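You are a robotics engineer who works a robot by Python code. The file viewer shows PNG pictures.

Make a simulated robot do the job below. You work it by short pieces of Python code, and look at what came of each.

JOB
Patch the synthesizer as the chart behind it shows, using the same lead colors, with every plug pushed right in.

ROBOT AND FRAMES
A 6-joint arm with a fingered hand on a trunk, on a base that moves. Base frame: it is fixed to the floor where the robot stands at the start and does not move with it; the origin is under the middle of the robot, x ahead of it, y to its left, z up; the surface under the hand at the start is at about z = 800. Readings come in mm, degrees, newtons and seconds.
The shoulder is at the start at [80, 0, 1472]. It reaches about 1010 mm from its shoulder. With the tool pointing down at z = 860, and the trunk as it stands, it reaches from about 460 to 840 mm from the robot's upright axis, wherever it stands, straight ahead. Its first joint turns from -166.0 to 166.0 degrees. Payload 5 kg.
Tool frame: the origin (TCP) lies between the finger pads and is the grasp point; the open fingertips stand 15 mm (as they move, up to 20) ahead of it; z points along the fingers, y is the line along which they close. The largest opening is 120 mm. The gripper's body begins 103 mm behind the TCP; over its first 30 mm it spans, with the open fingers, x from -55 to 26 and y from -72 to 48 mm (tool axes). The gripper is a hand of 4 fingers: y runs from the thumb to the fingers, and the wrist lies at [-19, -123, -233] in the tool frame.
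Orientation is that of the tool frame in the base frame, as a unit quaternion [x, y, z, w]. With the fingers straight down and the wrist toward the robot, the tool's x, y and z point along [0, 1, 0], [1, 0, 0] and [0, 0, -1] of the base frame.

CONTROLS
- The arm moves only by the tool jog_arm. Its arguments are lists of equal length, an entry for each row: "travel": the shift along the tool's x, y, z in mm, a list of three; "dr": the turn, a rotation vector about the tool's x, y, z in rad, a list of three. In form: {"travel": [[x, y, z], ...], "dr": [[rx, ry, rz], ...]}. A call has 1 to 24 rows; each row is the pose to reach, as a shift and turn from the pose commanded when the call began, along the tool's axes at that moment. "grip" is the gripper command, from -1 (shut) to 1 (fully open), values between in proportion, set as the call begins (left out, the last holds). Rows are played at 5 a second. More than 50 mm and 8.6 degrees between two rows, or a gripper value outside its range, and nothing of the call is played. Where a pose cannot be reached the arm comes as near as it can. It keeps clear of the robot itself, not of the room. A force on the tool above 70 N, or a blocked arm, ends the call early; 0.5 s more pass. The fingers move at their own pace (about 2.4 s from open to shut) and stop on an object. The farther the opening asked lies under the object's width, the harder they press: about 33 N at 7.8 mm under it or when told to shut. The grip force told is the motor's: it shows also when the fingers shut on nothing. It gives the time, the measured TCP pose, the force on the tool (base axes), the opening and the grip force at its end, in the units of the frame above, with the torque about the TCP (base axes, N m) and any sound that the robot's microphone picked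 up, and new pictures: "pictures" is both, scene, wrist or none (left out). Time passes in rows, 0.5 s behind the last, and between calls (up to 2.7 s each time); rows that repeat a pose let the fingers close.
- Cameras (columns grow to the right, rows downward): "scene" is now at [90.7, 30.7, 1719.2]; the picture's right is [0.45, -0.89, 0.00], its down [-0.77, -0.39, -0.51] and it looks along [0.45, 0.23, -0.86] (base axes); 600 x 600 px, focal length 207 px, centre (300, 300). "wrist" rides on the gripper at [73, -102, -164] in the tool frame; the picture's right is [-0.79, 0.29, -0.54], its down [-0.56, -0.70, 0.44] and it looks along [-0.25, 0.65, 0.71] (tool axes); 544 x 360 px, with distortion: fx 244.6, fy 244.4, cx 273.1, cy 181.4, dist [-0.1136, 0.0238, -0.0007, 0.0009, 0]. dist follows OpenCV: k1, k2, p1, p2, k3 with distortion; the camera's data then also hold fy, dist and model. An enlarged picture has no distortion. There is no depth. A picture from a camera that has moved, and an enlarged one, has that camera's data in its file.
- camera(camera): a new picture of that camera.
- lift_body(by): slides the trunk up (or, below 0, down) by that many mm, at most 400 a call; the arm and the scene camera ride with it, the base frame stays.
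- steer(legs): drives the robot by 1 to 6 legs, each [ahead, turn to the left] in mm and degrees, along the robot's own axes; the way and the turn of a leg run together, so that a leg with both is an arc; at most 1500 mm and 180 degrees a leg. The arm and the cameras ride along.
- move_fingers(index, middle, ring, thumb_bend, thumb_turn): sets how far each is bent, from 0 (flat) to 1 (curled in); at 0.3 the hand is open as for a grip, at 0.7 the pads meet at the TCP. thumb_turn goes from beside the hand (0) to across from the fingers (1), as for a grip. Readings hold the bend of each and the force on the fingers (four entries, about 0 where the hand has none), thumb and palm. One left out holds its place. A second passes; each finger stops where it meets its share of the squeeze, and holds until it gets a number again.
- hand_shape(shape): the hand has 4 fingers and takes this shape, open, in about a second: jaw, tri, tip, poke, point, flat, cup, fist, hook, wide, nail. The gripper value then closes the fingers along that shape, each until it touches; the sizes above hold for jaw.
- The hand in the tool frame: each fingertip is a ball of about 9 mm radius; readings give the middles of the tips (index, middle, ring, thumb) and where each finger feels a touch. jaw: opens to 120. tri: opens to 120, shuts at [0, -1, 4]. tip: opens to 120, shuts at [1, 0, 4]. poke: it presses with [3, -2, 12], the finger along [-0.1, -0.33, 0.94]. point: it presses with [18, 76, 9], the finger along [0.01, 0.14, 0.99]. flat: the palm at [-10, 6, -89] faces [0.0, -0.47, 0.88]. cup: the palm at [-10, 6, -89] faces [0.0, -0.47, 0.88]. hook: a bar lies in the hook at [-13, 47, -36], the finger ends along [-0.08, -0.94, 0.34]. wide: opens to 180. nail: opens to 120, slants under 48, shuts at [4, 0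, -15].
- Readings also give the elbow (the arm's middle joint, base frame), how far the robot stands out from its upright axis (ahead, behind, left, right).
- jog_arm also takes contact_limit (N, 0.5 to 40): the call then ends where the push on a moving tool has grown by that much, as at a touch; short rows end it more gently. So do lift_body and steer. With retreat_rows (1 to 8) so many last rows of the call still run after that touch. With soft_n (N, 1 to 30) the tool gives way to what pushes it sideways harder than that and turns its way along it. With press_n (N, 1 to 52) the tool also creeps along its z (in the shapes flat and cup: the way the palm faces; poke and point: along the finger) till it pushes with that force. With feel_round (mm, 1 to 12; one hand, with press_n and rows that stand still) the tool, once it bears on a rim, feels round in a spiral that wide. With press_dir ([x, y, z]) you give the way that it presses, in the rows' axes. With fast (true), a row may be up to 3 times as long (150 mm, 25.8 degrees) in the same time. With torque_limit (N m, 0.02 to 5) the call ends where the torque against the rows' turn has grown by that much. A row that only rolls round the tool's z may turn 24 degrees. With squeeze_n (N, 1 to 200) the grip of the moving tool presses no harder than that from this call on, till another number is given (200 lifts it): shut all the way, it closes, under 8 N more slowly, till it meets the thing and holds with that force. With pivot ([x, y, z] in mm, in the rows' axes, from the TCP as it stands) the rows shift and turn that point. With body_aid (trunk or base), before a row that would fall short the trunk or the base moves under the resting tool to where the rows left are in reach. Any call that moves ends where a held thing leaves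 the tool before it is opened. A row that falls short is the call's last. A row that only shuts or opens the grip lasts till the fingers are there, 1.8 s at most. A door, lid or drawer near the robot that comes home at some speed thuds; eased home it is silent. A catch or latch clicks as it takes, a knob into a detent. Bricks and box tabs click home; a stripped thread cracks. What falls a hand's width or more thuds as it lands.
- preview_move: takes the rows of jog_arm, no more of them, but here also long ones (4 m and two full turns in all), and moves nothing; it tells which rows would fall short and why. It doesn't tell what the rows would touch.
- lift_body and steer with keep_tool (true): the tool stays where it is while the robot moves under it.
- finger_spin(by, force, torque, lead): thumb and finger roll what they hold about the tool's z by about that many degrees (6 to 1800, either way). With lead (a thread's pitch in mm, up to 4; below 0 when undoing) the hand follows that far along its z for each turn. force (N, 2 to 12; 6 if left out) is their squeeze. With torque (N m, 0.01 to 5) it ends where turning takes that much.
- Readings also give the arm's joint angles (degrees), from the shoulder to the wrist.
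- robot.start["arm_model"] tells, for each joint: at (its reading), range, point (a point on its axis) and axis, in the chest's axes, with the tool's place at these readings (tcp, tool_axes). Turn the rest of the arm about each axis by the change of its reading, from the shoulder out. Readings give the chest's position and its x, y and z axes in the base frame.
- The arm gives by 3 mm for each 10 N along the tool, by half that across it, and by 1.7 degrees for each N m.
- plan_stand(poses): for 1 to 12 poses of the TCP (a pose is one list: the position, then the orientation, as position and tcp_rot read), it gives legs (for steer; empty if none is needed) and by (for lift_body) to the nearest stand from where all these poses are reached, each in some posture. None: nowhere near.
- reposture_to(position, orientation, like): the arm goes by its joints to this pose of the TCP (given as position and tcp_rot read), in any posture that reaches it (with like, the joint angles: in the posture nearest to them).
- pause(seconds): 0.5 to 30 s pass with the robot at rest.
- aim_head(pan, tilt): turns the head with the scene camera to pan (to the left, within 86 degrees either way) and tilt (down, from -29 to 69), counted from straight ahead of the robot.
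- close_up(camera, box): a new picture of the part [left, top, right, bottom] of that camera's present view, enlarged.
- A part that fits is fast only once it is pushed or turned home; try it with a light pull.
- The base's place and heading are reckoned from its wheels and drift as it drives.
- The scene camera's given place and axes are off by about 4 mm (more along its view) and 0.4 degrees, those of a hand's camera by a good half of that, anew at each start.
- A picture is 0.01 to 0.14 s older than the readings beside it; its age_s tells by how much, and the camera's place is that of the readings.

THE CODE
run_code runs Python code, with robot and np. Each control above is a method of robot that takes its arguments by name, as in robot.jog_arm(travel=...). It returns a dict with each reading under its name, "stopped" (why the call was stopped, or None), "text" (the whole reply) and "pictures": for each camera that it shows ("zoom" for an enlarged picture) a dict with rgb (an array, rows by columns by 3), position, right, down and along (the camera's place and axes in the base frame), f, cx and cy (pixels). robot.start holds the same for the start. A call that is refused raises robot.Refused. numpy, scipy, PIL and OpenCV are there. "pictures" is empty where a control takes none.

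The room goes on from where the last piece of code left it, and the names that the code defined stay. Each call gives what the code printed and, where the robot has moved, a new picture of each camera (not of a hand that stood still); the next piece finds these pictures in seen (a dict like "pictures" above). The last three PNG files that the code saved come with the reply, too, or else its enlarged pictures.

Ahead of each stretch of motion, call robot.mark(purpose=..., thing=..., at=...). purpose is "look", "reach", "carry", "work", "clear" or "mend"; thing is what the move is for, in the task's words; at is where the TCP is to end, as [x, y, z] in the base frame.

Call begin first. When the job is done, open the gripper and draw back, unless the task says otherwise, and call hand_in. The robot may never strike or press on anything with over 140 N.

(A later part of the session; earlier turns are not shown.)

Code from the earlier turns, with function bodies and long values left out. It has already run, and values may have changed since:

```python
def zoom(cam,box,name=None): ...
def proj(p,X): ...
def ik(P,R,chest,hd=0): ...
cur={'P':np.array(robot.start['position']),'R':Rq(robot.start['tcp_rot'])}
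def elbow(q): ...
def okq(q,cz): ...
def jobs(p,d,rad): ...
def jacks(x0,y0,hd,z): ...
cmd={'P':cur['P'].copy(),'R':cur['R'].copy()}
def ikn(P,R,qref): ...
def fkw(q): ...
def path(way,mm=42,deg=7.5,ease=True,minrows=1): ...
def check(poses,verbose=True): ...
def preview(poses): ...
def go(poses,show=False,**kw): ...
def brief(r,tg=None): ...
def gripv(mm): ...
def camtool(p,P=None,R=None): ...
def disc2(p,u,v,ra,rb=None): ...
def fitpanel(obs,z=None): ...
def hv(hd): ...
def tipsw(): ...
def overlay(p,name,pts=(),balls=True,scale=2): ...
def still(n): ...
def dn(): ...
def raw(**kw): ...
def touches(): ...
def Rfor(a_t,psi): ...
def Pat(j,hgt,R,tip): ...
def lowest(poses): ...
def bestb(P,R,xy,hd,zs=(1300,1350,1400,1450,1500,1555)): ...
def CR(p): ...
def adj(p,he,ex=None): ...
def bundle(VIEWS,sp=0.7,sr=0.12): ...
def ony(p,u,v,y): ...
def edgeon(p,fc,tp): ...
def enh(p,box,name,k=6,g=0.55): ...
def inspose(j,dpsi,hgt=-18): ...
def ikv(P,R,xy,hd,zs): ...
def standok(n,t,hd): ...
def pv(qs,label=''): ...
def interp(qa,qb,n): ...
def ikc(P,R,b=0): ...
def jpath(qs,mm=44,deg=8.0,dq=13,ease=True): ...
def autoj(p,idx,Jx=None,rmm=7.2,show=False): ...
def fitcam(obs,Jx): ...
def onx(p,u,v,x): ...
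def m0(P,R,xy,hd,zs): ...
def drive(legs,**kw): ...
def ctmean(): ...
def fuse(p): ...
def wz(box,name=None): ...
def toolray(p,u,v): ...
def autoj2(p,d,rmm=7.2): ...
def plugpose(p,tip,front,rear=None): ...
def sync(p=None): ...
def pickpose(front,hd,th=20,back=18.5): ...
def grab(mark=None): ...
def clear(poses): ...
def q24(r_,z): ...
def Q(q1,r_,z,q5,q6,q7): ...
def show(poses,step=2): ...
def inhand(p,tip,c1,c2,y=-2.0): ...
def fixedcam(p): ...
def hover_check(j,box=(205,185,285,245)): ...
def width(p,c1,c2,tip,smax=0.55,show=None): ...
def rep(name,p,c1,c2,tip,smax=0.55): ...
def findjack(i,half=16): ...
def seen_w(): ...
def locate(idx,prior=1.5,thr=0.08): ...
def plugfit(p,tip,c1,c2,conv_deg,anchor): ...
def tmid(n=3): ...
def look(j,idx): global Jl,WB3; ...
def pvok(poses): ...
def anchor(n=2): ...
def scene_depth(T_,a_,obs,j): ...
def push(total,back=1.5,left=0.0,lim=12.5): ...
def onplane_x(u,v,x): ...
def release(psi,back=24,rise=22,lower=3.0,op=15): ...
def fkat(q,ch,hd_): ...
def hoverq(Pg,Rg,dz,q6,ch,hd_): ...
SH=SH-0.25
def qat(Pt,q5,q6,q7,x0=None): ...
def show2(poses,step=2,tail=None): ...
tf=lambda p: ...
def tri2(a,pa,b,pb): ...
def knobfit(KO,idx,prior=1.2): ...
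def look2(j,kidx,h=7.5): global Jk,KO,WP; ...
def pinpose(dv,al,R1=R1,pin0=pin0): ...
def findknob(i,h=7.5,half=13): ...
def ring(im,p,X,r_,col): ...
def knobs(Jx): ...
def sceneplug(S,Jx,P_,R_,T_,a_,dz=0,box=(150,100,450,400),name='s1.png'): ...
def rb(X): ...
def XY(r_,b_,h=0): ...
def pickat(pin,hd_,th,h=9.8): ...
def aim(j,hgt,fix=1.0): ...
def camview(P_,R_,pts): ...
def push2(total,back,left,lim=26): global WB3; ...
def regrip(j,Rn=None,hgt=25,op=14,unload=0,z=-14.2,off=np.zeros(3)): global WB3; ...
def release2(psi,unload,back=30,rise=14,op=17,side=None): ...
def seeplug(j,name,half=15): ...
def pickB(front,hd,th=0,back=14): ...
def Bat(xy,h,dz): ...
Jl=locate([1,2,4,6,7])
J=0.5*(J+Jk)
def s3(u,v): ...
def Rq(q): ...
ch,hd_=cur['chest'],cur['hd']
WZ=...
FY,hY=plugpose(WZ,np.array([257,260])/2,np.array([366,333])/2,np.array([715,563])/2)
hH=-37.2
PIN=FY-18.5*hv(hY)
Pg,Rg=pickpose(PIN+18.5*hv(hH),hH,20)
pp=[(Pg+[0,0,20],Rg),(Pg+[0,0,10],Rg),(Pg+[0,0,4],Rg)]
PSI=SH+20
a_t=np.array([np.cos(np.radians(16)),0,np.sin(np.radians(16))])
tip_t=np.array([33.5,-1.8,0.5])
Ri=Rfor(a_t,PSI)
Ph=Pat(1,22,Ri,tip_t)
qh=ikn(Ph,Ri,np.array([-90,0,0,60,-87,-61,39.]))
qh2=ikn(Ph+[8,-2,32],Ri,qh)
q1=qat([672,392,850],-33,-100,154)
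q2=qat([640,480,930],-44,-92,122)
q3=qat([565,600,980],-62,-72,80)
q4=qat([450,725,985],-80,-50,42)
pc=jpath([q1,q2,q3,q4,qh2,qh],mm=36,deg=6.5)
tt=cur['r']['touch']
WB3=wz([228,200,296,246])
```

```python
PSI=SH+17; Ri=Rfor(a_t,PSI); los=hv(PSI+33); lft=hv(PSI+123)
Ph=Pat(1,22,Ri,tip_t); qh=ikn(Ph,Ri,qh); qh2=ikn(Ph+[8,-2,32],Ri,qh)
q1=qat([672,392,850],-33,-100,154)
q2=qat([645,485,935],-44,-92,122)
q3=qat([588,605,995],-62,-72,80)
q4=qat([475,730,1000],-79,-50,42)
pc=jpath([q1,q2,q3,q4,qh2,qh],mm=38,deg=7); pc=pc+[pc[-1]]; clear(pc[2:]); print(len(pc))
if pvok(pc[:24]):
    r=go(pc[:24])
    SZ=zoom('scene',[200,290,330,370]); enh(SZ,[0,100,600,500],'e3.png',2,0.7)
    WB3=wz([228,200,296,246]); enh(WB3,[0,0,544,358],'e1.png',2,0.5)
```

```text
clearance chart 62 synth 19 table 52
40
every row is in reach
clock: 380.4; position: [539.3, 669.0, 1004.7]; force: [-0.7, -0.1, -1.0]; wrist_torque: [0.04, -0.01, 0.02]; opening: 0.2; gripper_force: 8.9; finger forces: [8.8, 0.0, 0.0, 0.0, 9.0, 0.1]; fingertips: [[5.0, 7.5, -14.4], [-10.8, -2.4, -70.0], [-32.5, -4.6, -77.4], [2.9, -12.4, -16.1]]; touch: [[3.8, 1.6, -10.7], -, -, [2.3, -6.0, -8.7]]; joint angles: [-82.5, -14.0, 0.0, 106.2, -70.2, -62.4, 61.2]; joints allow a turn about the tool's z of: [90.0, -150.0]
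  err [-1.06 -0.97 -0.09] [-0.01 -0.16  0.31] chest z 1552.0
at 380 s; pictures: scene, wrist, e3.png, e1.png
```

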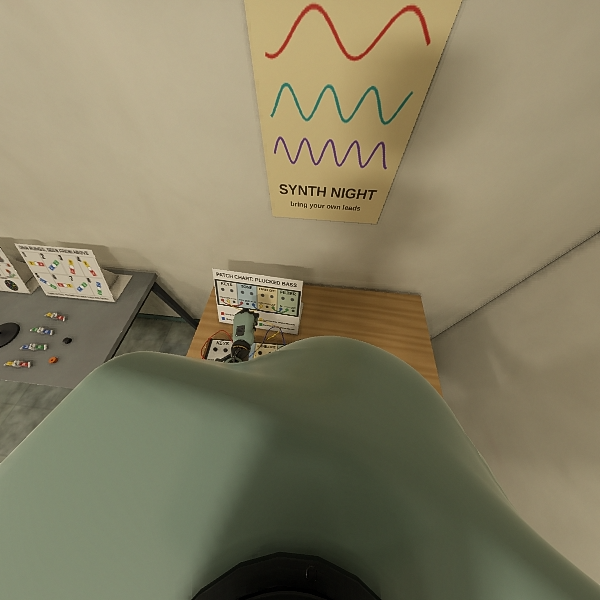

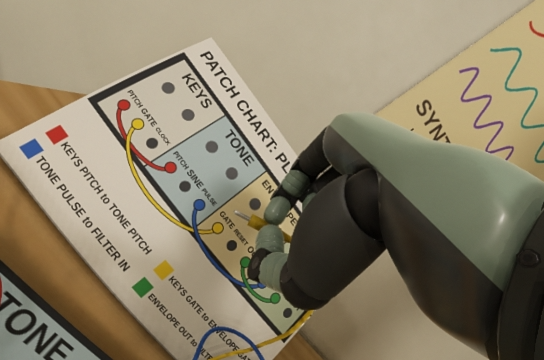

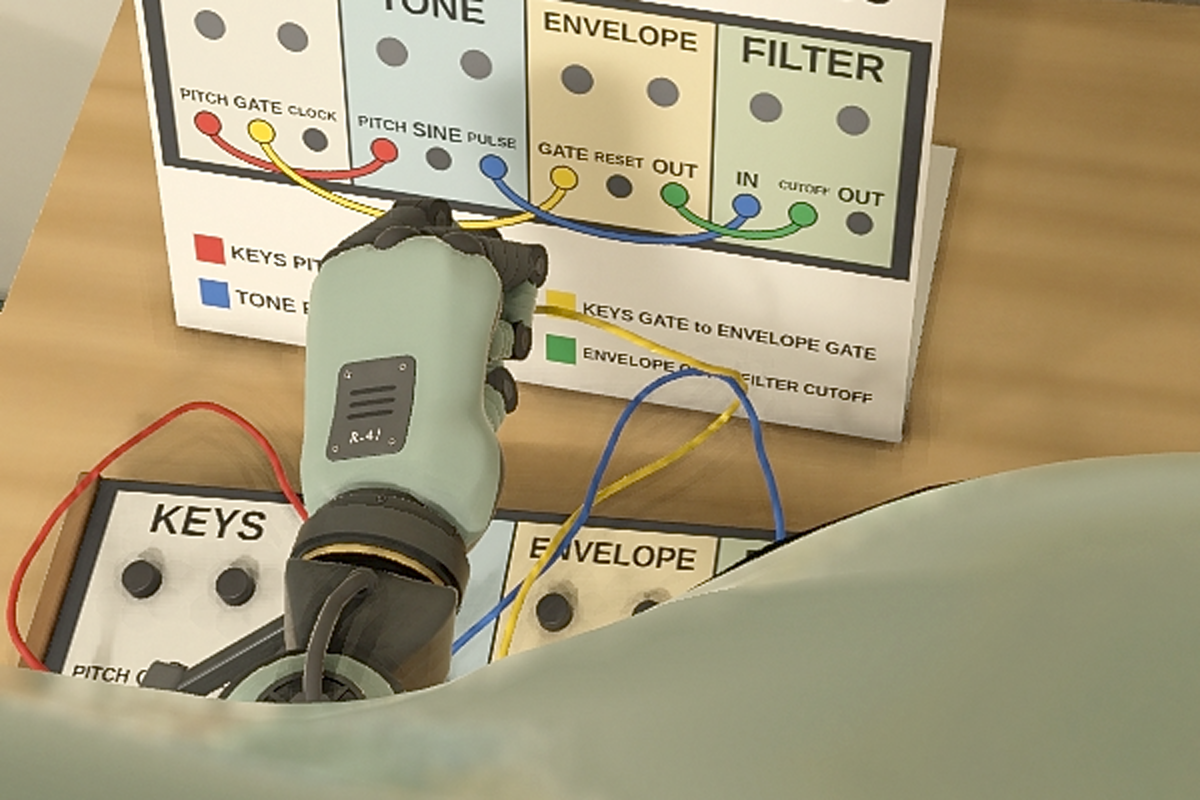

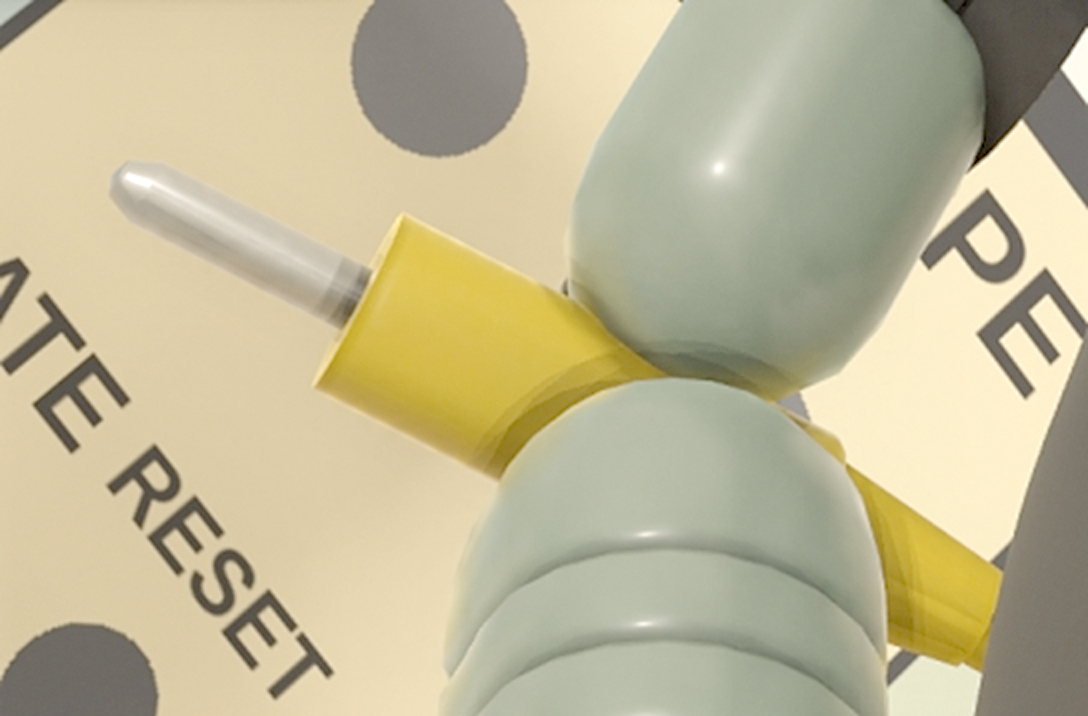

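```python
T_,a_=plugfit(WB3,np.array([112,177])/2,np.array([402,213])/2,np.array([314,386])/2,-4.5,anchor(1))
q4=qat([520,745,995],-77,-53,48); q5_=qat([420,785,985],-88,-34,32)
pc=jpath([q4,q5_,qh2,qh],mm=34,deg=7); pc=pc+[pc[-1]]; show2(pc,2); clear(pc)
print([np.round(P_+R_@T_).tolist() for P_,R_ in pc[::2]])
if pvok(pc):
    r=go(pc[:6])
    SZ=zoom('scene',[200,290,330,370]); enh(SZ,[0,100,600,500],'e3.png',2,0.7)
    WB3=wz([228,200,296,246]); enh(WB3,[0,0,544,358],'e1.png',2,0.5)
```

```text
touch mid [ 3.05 -2.2  -9.7 ] spacing 7.9 out 2.7
a [0.98 0.01 0.21] theta 12.1 tip [34.43 -0.73 -1.42] front [20.81 -0.81 -4.35] tip len 13.9 pinch behind front 18.6 miss 1.5
0 [ 540.  682. 1002.] [-83. -13. 104. -71. -61.  59.] m 17 plug hd 103 dip 32 g [ 0.33 -0.56  0.76] W [ 316.  602. 1117.]
2 [531. 725. 993.] [-85.  -9.  98. -75. -56.  52.] m 18 plug hd 109 dip 42 g [ 0.49 -0.53  0.69] W [ 309.  628. 1098.]
4 [509. 756. 998.] [-88.  -9.  96. -79. -50.  45.] m 18 plug hd 115 dip 50 g [ 0.63 -0.5   0.6 ] W [ 295.  632. 1089.]
6 [476. 773. 997.] [-91. -10.  96. -83. -44.  40.] m 18 plug hd 122 dip 58 g [ 0.74 -0.44  0.52] W [ 278.  619. 1078.]
8 [439. 782. 990.] [-93. -13.  95. -86. -37.  35.] m 19 plug hd 128 dip 66 g [ 0.83 -0.35  0.44] W [ 262.  600. 1065.]
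10 [401. 787. 978.] [-96. -14.  95. -89. -31.  29.] m 19 plug hd 133 dip 75 g [ 0.9  -0.23  0.37] W [ 250.  583. 1052.]
12 [365. 785. 956.] [-98. -16.  93. -92. -24.  22.] m 20 plug hd 141 dip 84 g [ 0.95 -0.09  0.31] W [ 241.  565. 1036.]
14 [336. 778. 916.] [-101.  -16.   86. -102.  -23.   26.] m 21 plug hd -35 dip 88 g [0.96 0.04 0.26] W [ 230.  552. 1000.]
16 [338. 782. 908.] [-101.  -14.   84. -106.  -24.   32.] m 21 plug hd -24 dip 90 g [0.96 0.   0.28] W [228. 557. 991.]
clearance chart 138 synth 19 table 52
[[525.0, 711.0, 992.0], [513.0, 750.0, 977.0], [490.0, 776.0, 977.0], [457.0, 787.0, 972.0], [420.0, 789.0, 961.0], [386.0, 789.0, 947.0], [353.0, 781.0, 924.0], [329.0, 771.0, 883.0], [329.0, 775.0, 876.0]]
every row is in reach
clock: 382.1; position: [491.7, 763.3, 999.3]; force: [-0.4, 0.1, -0.1]; wrist_torque: [0.01, 0.0, -0.03]; opening: 0.2; gripper_force: 9.3; finger forces: [7.9, 0.0, 0.0, 0.0, 8.4, 0.0]; fingertips: [[6.3, 7.7, -13.7], [-10.8, -2.4, -70.0], [-32.5, -4.6, -77.4], [2.9, -12.4, -16.1]]; touch: [[5.5, 1.5, -11.8], -, -, [3.0, -5.9, -8.9]]; joint angles: [-89.5, -9.6, 0.0, 96.0, -80.9, -47.5, 42.7]; joints allow a turn about the tool's z of: [130.0, -200.0]
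  err [-1.98 -2.54  0.58] [ 0.05 -0.15  0.06] chest z 1552.0
at 382 s; pictures: scene, wrist, e3.png, e1.png
```

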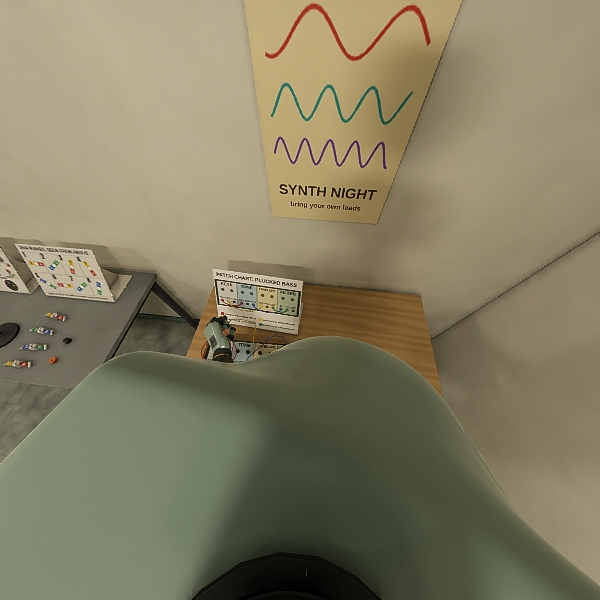

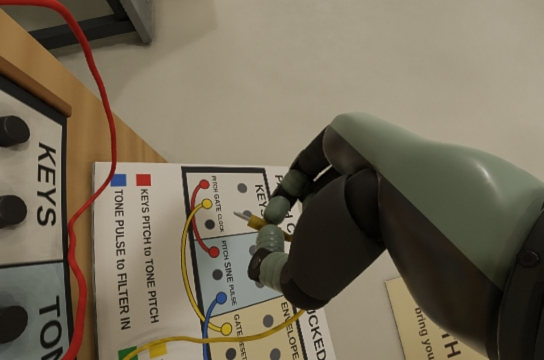

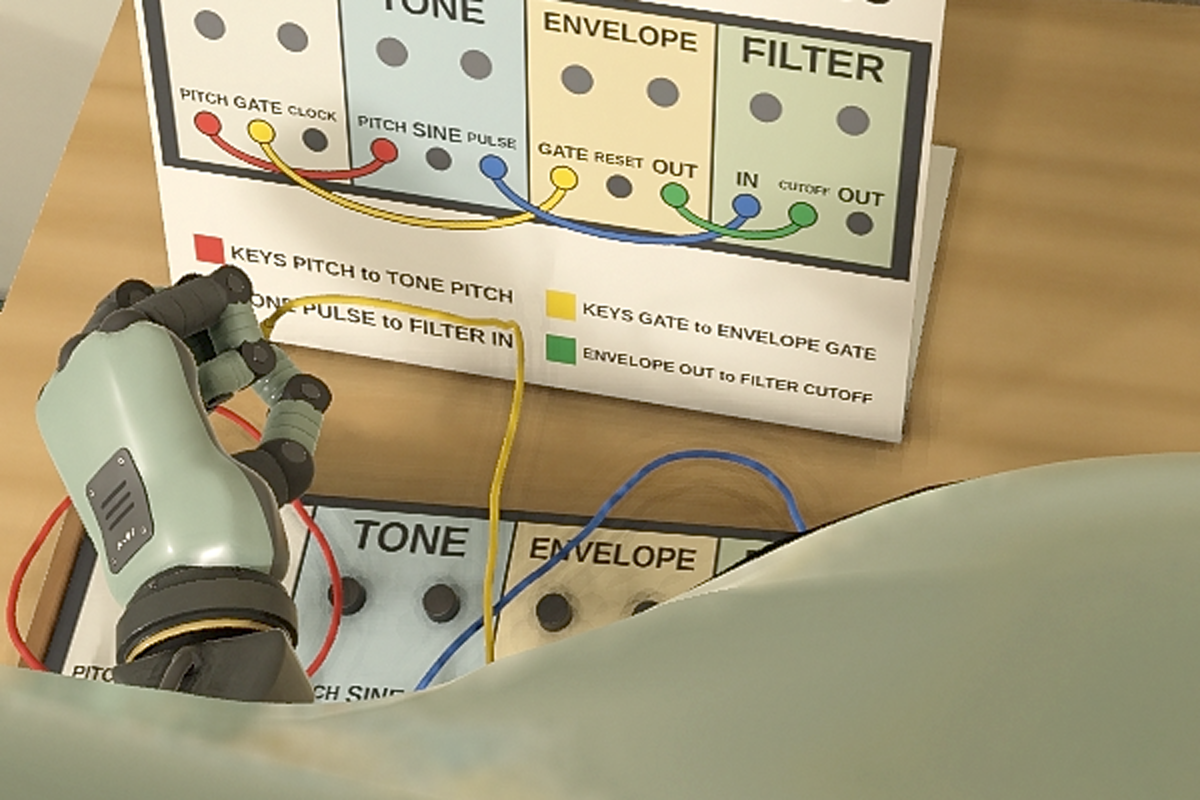

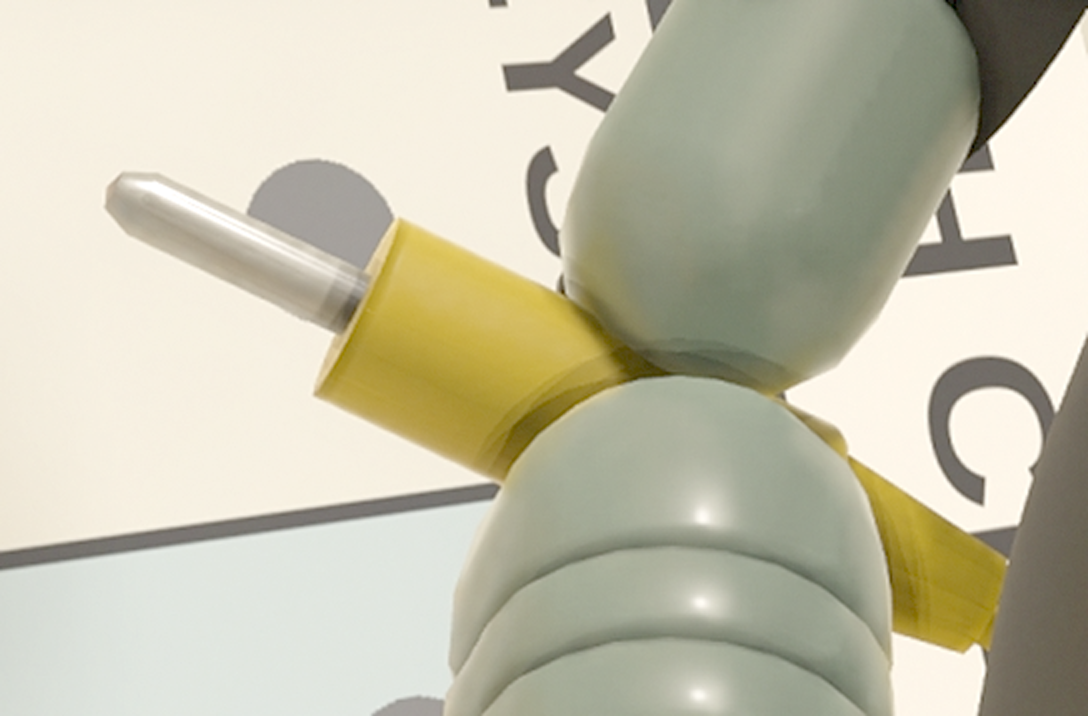

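```python
T_,a_=plugfit(WB3,np.array([107,189])/2,np.array([398,217])/2,np.array([314,394])/2,-6,anchor(1))
tip_t=T_.copy()
Ph=Pat(1,20,Ri,tip_t); qh=ikn(Ph,Ri,qh); qh2=ikn(Ph+[12,2,34],Ri,qh)
pc=jpath([q5_,qh2,qh],mm=34,deg=7); pc=pc+[pc[-1]]; clear(pc)
if pvok(pc):
    r=go(pc); look(1,[1,2,4])
    enh(WB3,[130,95,250,225],'e2.png',7,0.5)
```

```text
touch mid [  4.25  -2.2  -10.35] spacing 7.9 out 2.6
a [ 0.98 -0.03  0.2 ] theta 11.5 tip [34.62 -2.1  -2.46] front [21.06 -1.72 -5.23] tip len 13.8 pinch behind front 17.6 miss 1.1
clearance chart 163 synth 17 table 51
every row is in reach
clock: 385.1; position: [338.6, 781.3, 908.0]; force: [1.0, 0.0, -0.4]; wrist_torque: [0.04, -0.02, 0.01]; opening: 0.2; gripper_force: 8.1; finger forces: [10.7, 0.0, 0.1, 0.0, 10.3, 0.0]; fingertips: [[5.1, 8.2, -14.0], [-10.8, -2.4, -70.0], [-32.5, -4.6, -77.4], [2.8, -12.8, -17.8]]; touch: [[4.1, 1.9, -10.2], -, -, [1.8, -6.0, -9.5]]; joint angles: [-100.9, -14.4, 0.0, 83.5, -106.7, -23.8, 33.4]; joints allow a turn about the tool's z of: [0.0, 0.0]
  err [-1.86 -2.72  1.48] [0.08 0.05 0.23] chest z 1552.0
  jack 1 score 0.58 off (left,vert) [-0.92  0.24]
  jack 2 score 0.58 off (left,vert) [-0.87  0.24]
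  jack 4 score 0.47 off (left,vert) [-0.34  0.29]
  fit [ 1.43  0.32  0.08  0.   -0.01  0.06] cost 1.1 res [-0.39  0.28  0.52 -0.32 -0.09  0.04]
tip-J [-2.75 -3.1  20.92] depth -3.9 left 1.4 tip expected at px [107.57 189.11]
at 385 s; pictures: scene, wrist, e1.png, e2.png
```

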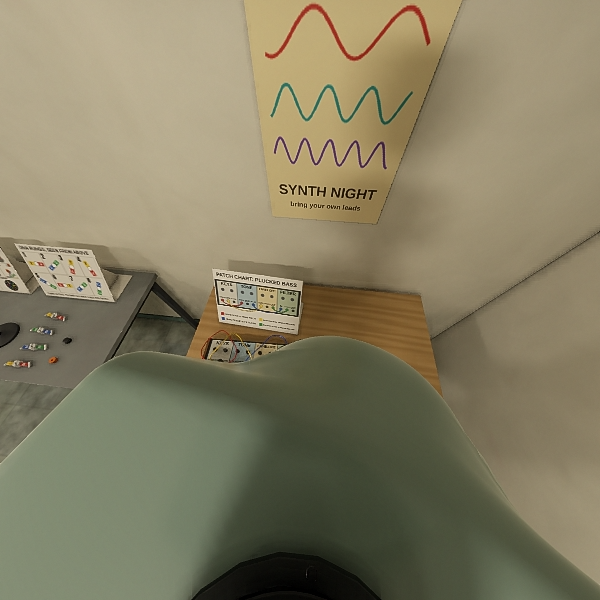

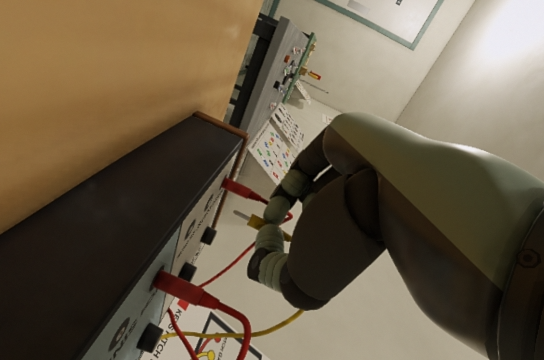

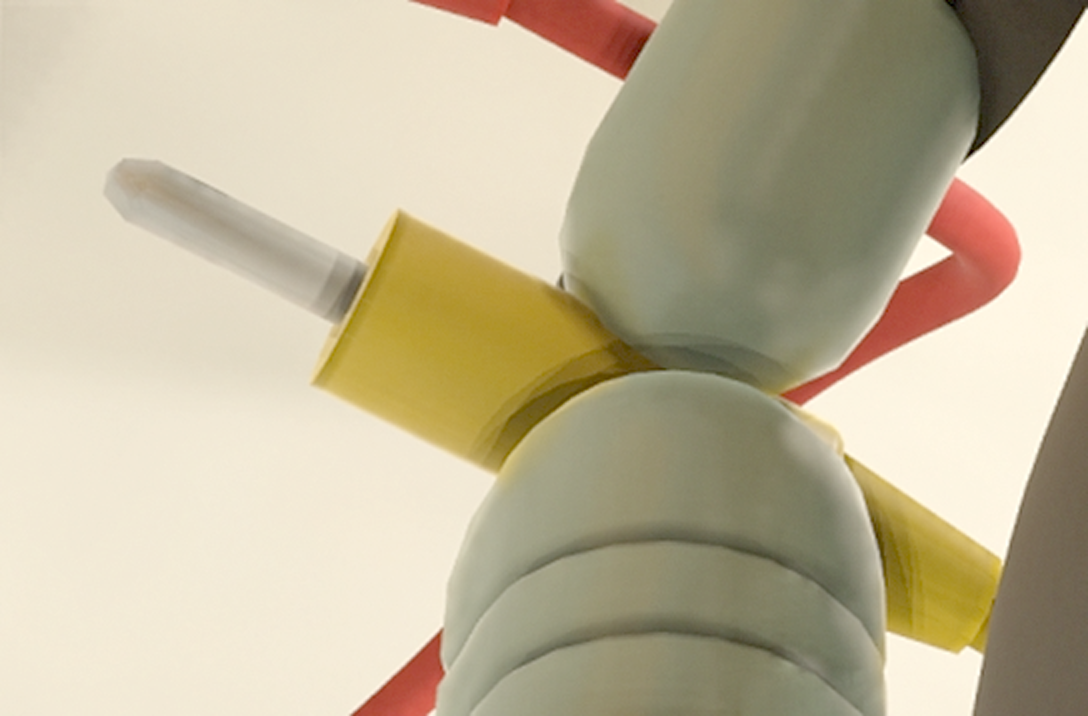

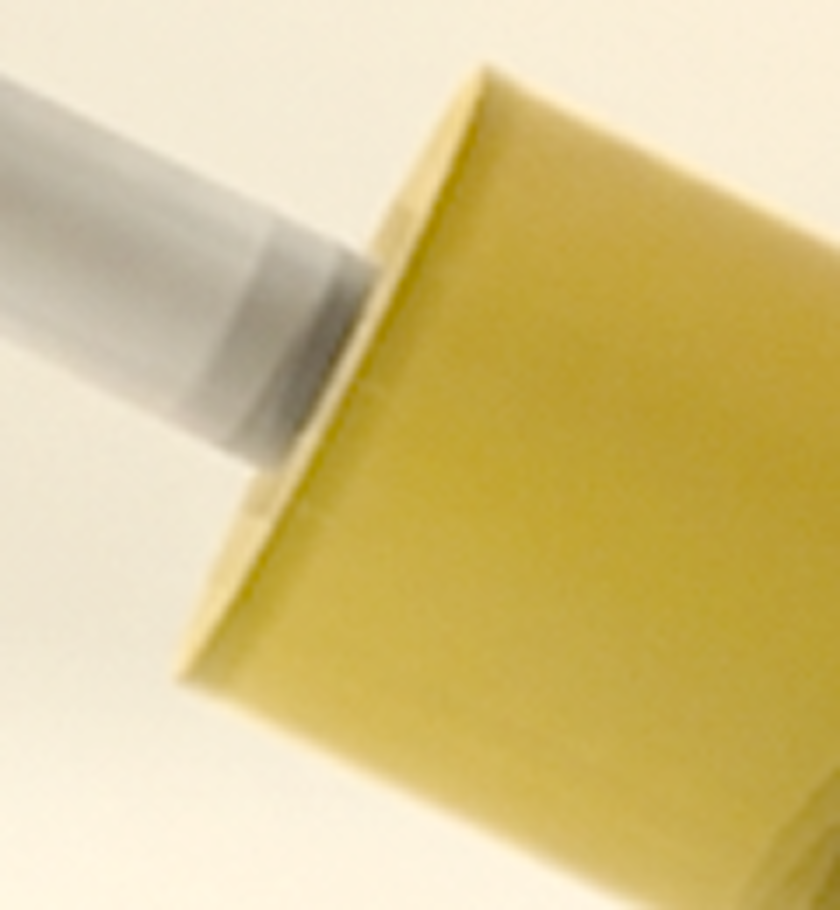

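```python
T1,a1=plugfit(WB3,np.array([106,175])/2,np.array([400,209])/2,np.array([312,384])/2,-4.4,anchor(1))
T_,a_=plugfit(WB3,np.array([106,175])/2,np.array([400,209])/2,np.array([312,384])/2,-4.4,anchor(3))
tip_t=T_; a_t=a_/np.linalg.norm(a_); J=Jl.copy()
print('world axis',WB3['TR']@a_t, 'err',WB3['TP']-cmd['P'])
for fx in (1,0.7,0.5):
    Pn,Rn=aim(1,2.7,fx); print(fx,Pn,'cam',Pn+Rn@np.array([73,-102,-164.]),np.round(ikn(Pn,Rn,cur['q'])),'plug0',np.round(Rn.T@(J[0]+[0,0,30]-Pn)),'plug3',np.round(Rn.T@(J[3]+[0,0,36]-Pn))); clear([(Pn,Rn)])
W2=wz([160,150,280,230]); enh(W2,[0,0,544,362],'e1.png',2,0.5)
seeplug(3,'e2.png',14)
```

```text
touch mid [ 2.95 -2.05 -9.85] spacing 7.9 out 2.6
a [ 0.98 -0.    0.22] theta 12.5 tip [34.76 -0.77 -1.33] front [21.01 -0.75 -4.37] tip len 14.1 pinch behind front 18.9 miss 1.5
touch mid [ 3.42 -2.15 -9.97] spacing 7.9 out 2.6
a [ 0.98 -0.    0.22] theta 12.5 tip [34.81 -0.9  -1.54] front [21.08 -0.88 -4.58] tip len 14.1 pinch behind front 18.5 miss 1.5
world axis [-0.05 -0.03 -1.  ] err [-1.65 -2.6   1.01]
1 [341.51 784.5  889.36] cam [254.85 600.56 853.51] [-101.  -12.    0.   75. -121.  -29.   47.] plug0 [ 6. 29. -1.] plug3 [  6. -72. -33.]
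clearance chart 205 synth -1 table 23
0.7 [342.02 784.85 889.18] cam [254.84 600.55 856.59] [-101.  -12.    0.   76. -119.  -27.   45.] plug0 [ 6. 29. -2.] plug3 [  7. -72. -33.]
clearance chart 205 synth -1 table 26
0.5 [342.36 785.08 889.06] cam [254.86 600.56 858.64] [-101.  -12.    0.   77. -118.  -26.   44.] plug0 [ 6. 29. -2.] plug3 [  7. -72. -34.]
clearance chart 205 synth -1 table 28
3 [166.9  282.62]
at 385 s; pictures: e1.png, e2.png
```

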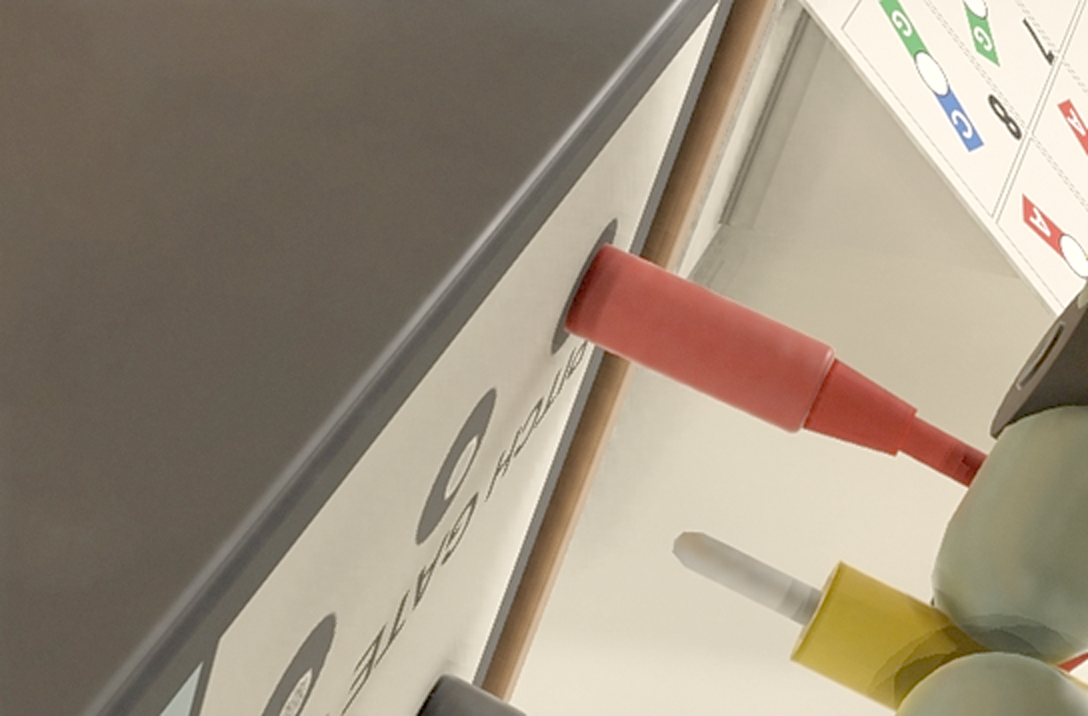

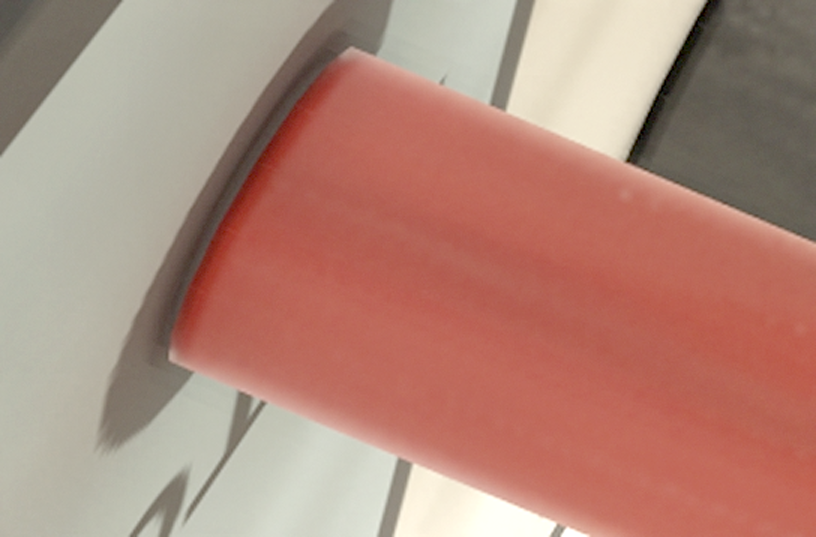

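```python
ry=(tip_t-np.array([73,-102,-164.])); ry/=np.linalg.norm(ry); tip_t=tip_t-0.5*ry
Pn,Rn=aim(1,2.9,0.75)
pp=path([(Pn,Rn)],mm=7,deg=2,minrows=3)
if pvok(pp):
    r=go(pp+[pp[-1]])
    WB3=wz([228,200,296,246]); enh(WB3,[0,0,544,358],'e2.png',2,0.5); d=WB3['TP']+WB3['TR']@tip_t-J[1]; print(d,d@los,d@lft)
    enh(WB3,[130,95,250,225],'e3.png',7,0.5)
    WP=wz([222,196,264,224]); enh(WP,[0,0,544,362],'e1.png',2,0.5)
```

```text
every row is in reach
clock: 386.3; position: [339.6, 784.2, 890.4]; force: [0.4, 0.1, -0.7]; wrist_torque: [0.0, 0.01, 0.02]; opening: 0.3; gripper_force: 9.0; finger forces: [8.7, 0.0, 0.0, 0.0, 9.3, 0.0]; fingertips: [[5.1, 8.2, -14.0], [-10.8, -2.4, -70.0], [-32.5, -4.6, -77.4], [2.8, -12.8, -17.8]]; touch: [[4.1, 2.8, -11.3], -, -, [1.4, -5.9, -8.0]]; joint angles: [-101.4, -12.4, 0.0, 76.5, -119.5, -27.5, 45.4]; joints allow a turn about the tool's z of: [50.0, 0.0]
  err [-2.54 -1.05  0.99] [ 0.07 -0.03  0.38] chest z 1552.0
[-1.01  1.8   2.51] 1.2835627553211322 1.6168474881927482
at 386 s; pictures: scene, wrist, e2.png, e3.png, e1.png
```

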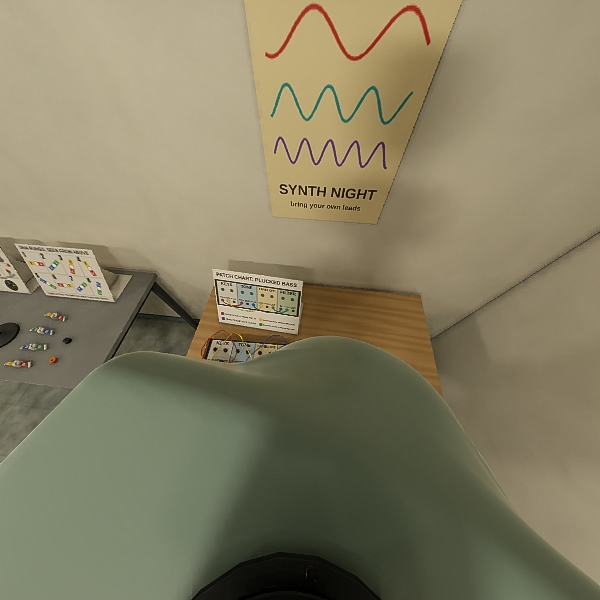

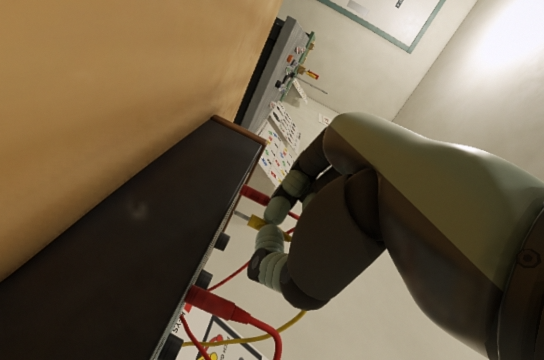

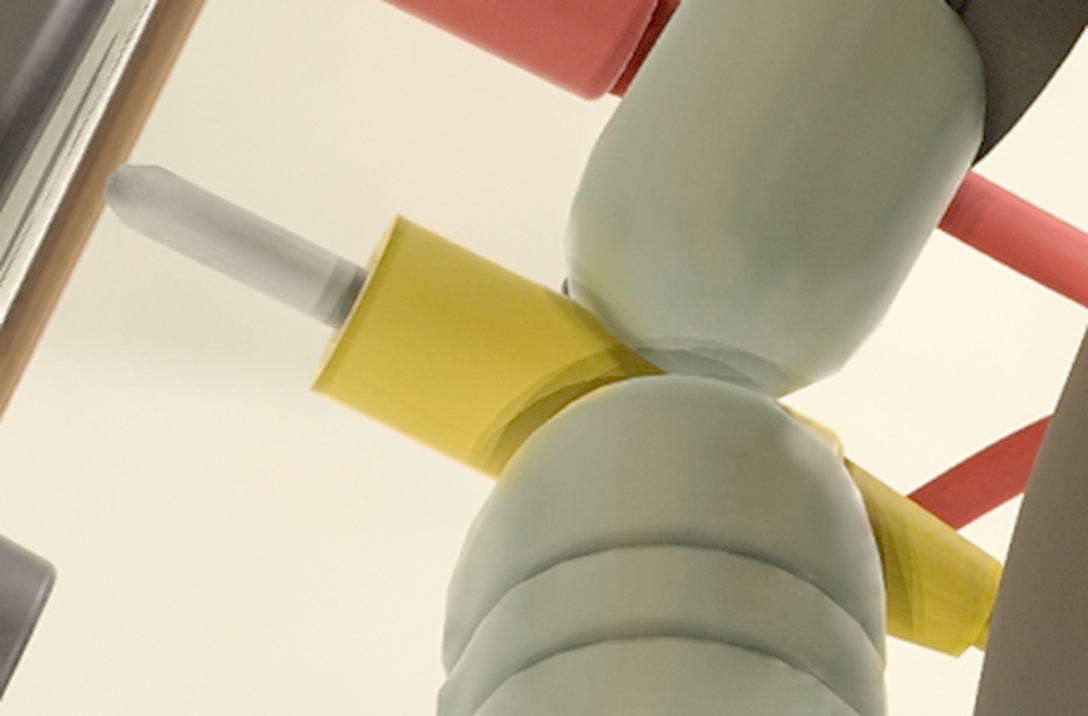

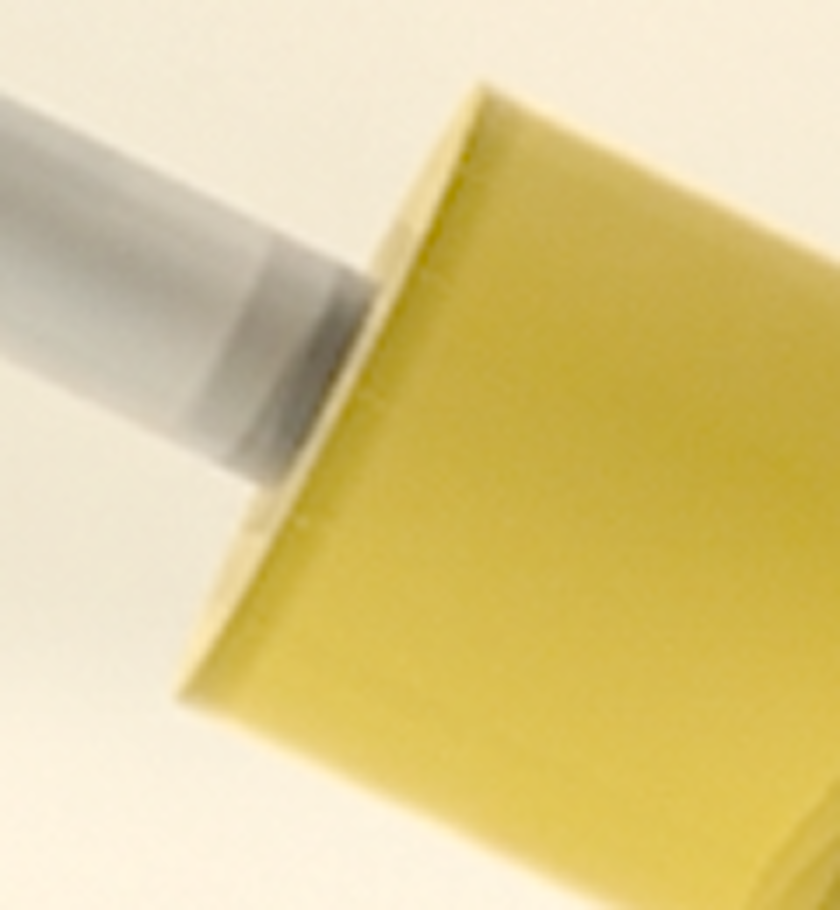

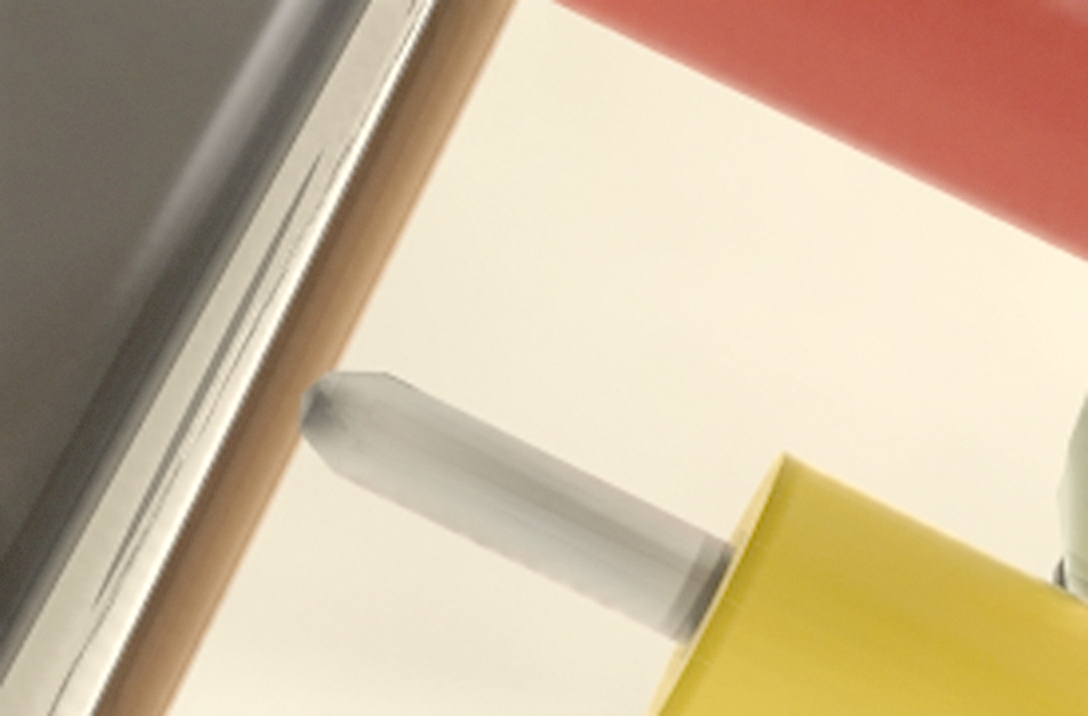

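```python
T_,a_=plugfit(WB3,np.array([105,180])/2,np.array([398,213])/2,np.array([312,389])/2,-4.2,anchor(3)); tip_t=T_-0.5*ry
Jl=locate([1,2,4]); d=WB3['TP']+WB3['TR']@tip_t-Jl[1]; print('rings',d@los,d@lft)
try: look2(1,[0,1,2])
except Exception as e: print(e)
p3=seeplug(3,'e2.png',20); print(proj(p3,J[3])*1.5, proj(p3,Jl[3])*1.5)
p0=seeplug(0,'e3.png',14); print(proj(p0,J[0])*1.5, proj(p0,Jl[0])*1.5)
```

```text
touch mid [ 3.32 -1.93 -9.95] spacing 8.4 out 2.2
a [ 0.98 -0.    0.22] theta 12.7 tip [34.71 -1.11 -1.44] front [21.01 -1.1  -4.52] tip len 14.0 pinch behind front 18.5 miss 1.0
  jack 1 score 0.31 off (left,vert) [ 0.7  -0.15]
  jack 2 score 0.43 off (left,vert) [1.28 1.29]
  fit [-0.34  1.88  4.16 -1.25 -0.11  0.  ] cost 32.1 res [11.58  0.25 -1.77 -0.23]
rings -0.22472642456108602 0.4003006320735803
0 [ 0.8  16.1  11.05]
1 [-2.52 22.95 11.1 ]
knobfit [-0.49  0.3   0.03 -0.17] [-0.01]
tip-J [-0.22  1.36  2.58] depth 1.2 left 0.7 tip px [144.37 236.47]
3 [197.13 299.05]
[293.15 205.72] [355.03 190.57]
0 [247.2  192.72]
[294.79 223.33] [301.29 205.13]
at 386 s; pictures: e1.png, e2.png, e3.png
```

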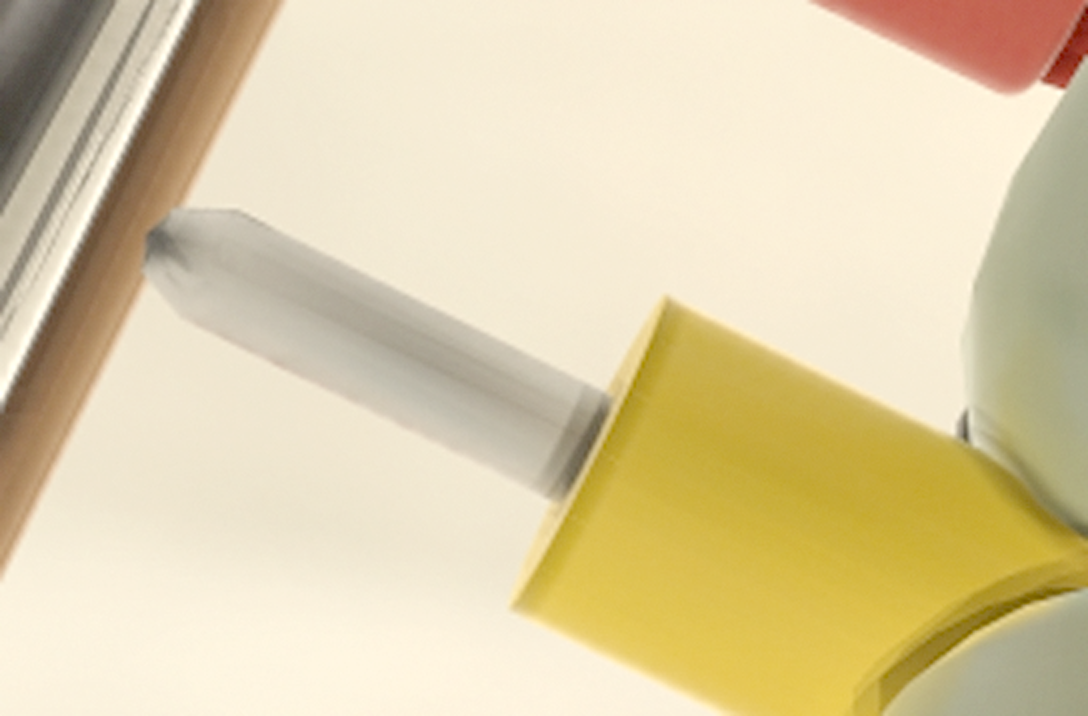

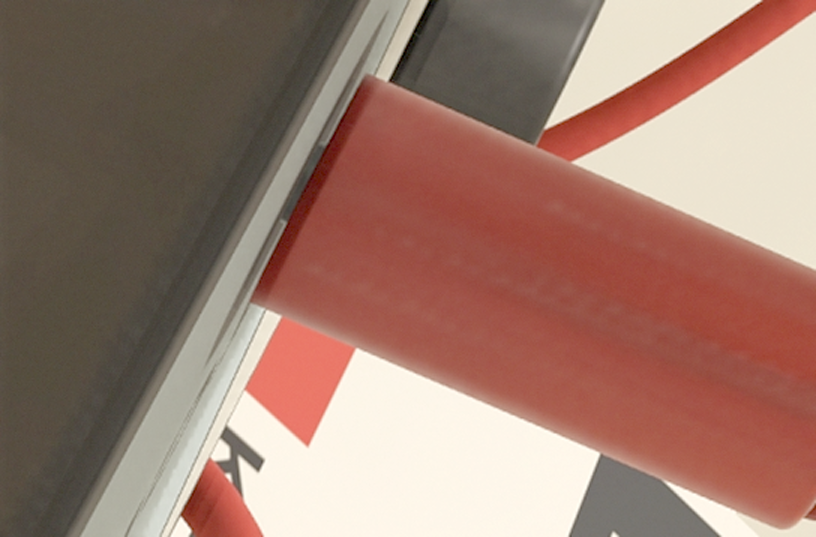

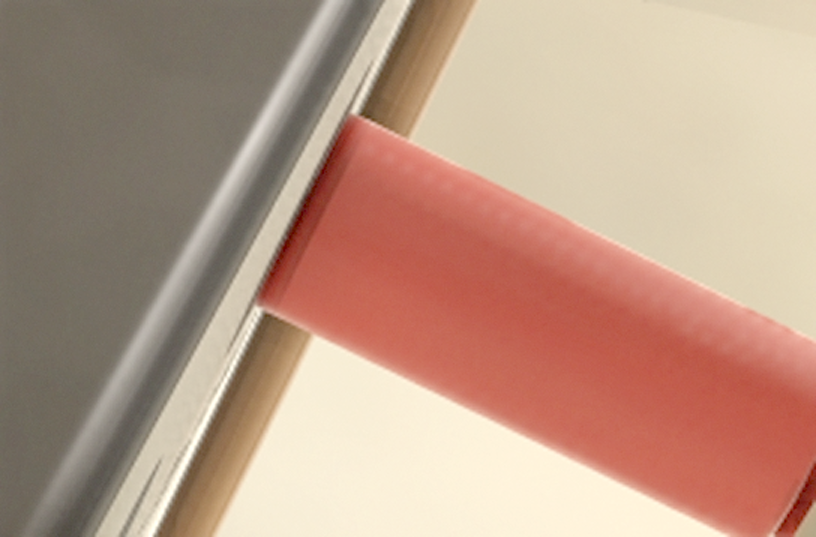

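```python
Jl=J+lft*0.68; J=Jl.copy()
robot.mark(purpose='work',thing='yellow plug into KEYS gate',at=[float(v) for v in cmd['P']-[0,0,16]])
P1=cmd['P']-los*0.7-lft*0.65; R1=cmd['R'].copy()
r=go([(P1-[0,0,k],R1) for k in (0.2,1.2,2.8,4.6,4.6)])
WB3=wz([228,200,296,246]); enh(WB3,[0,0,544,358],'e1.png',2,0.5)
```

```text
clock: 387.3; position: [339.2, 783.6, 885.9]; force: [0.0, -1.1, 0.0]; wrist_torque: [0.02, -0.02, 0.01]; opening: 0.3; gripper_force: 9.5; finger forces: [8.8, 0.1, 0.0, 0.0, 9.4, 0.0]; fingertips: [[5.1, 8.2, -14.0], [-10.8, -2.4, -70.0], [-32.5, -4.6, -77.4], [2.8, -12.8, -17.8]]; touch: [[4.0, 2.2, -11.4], -, -, [1.9, -5.5, -8.2]]; joint angles: [-101.3, -12.1, 0.0, 75.4, -120.9, -27.8, 46.8]; joints allow a turn about the tool's z of: [50.0, 0.0]
  err [-3.27 -0.75  1.09] [ 0.07 -0.03  0.38] chest z 1552.0
at 387 s; pictures: scene, wrist, e1.png
```

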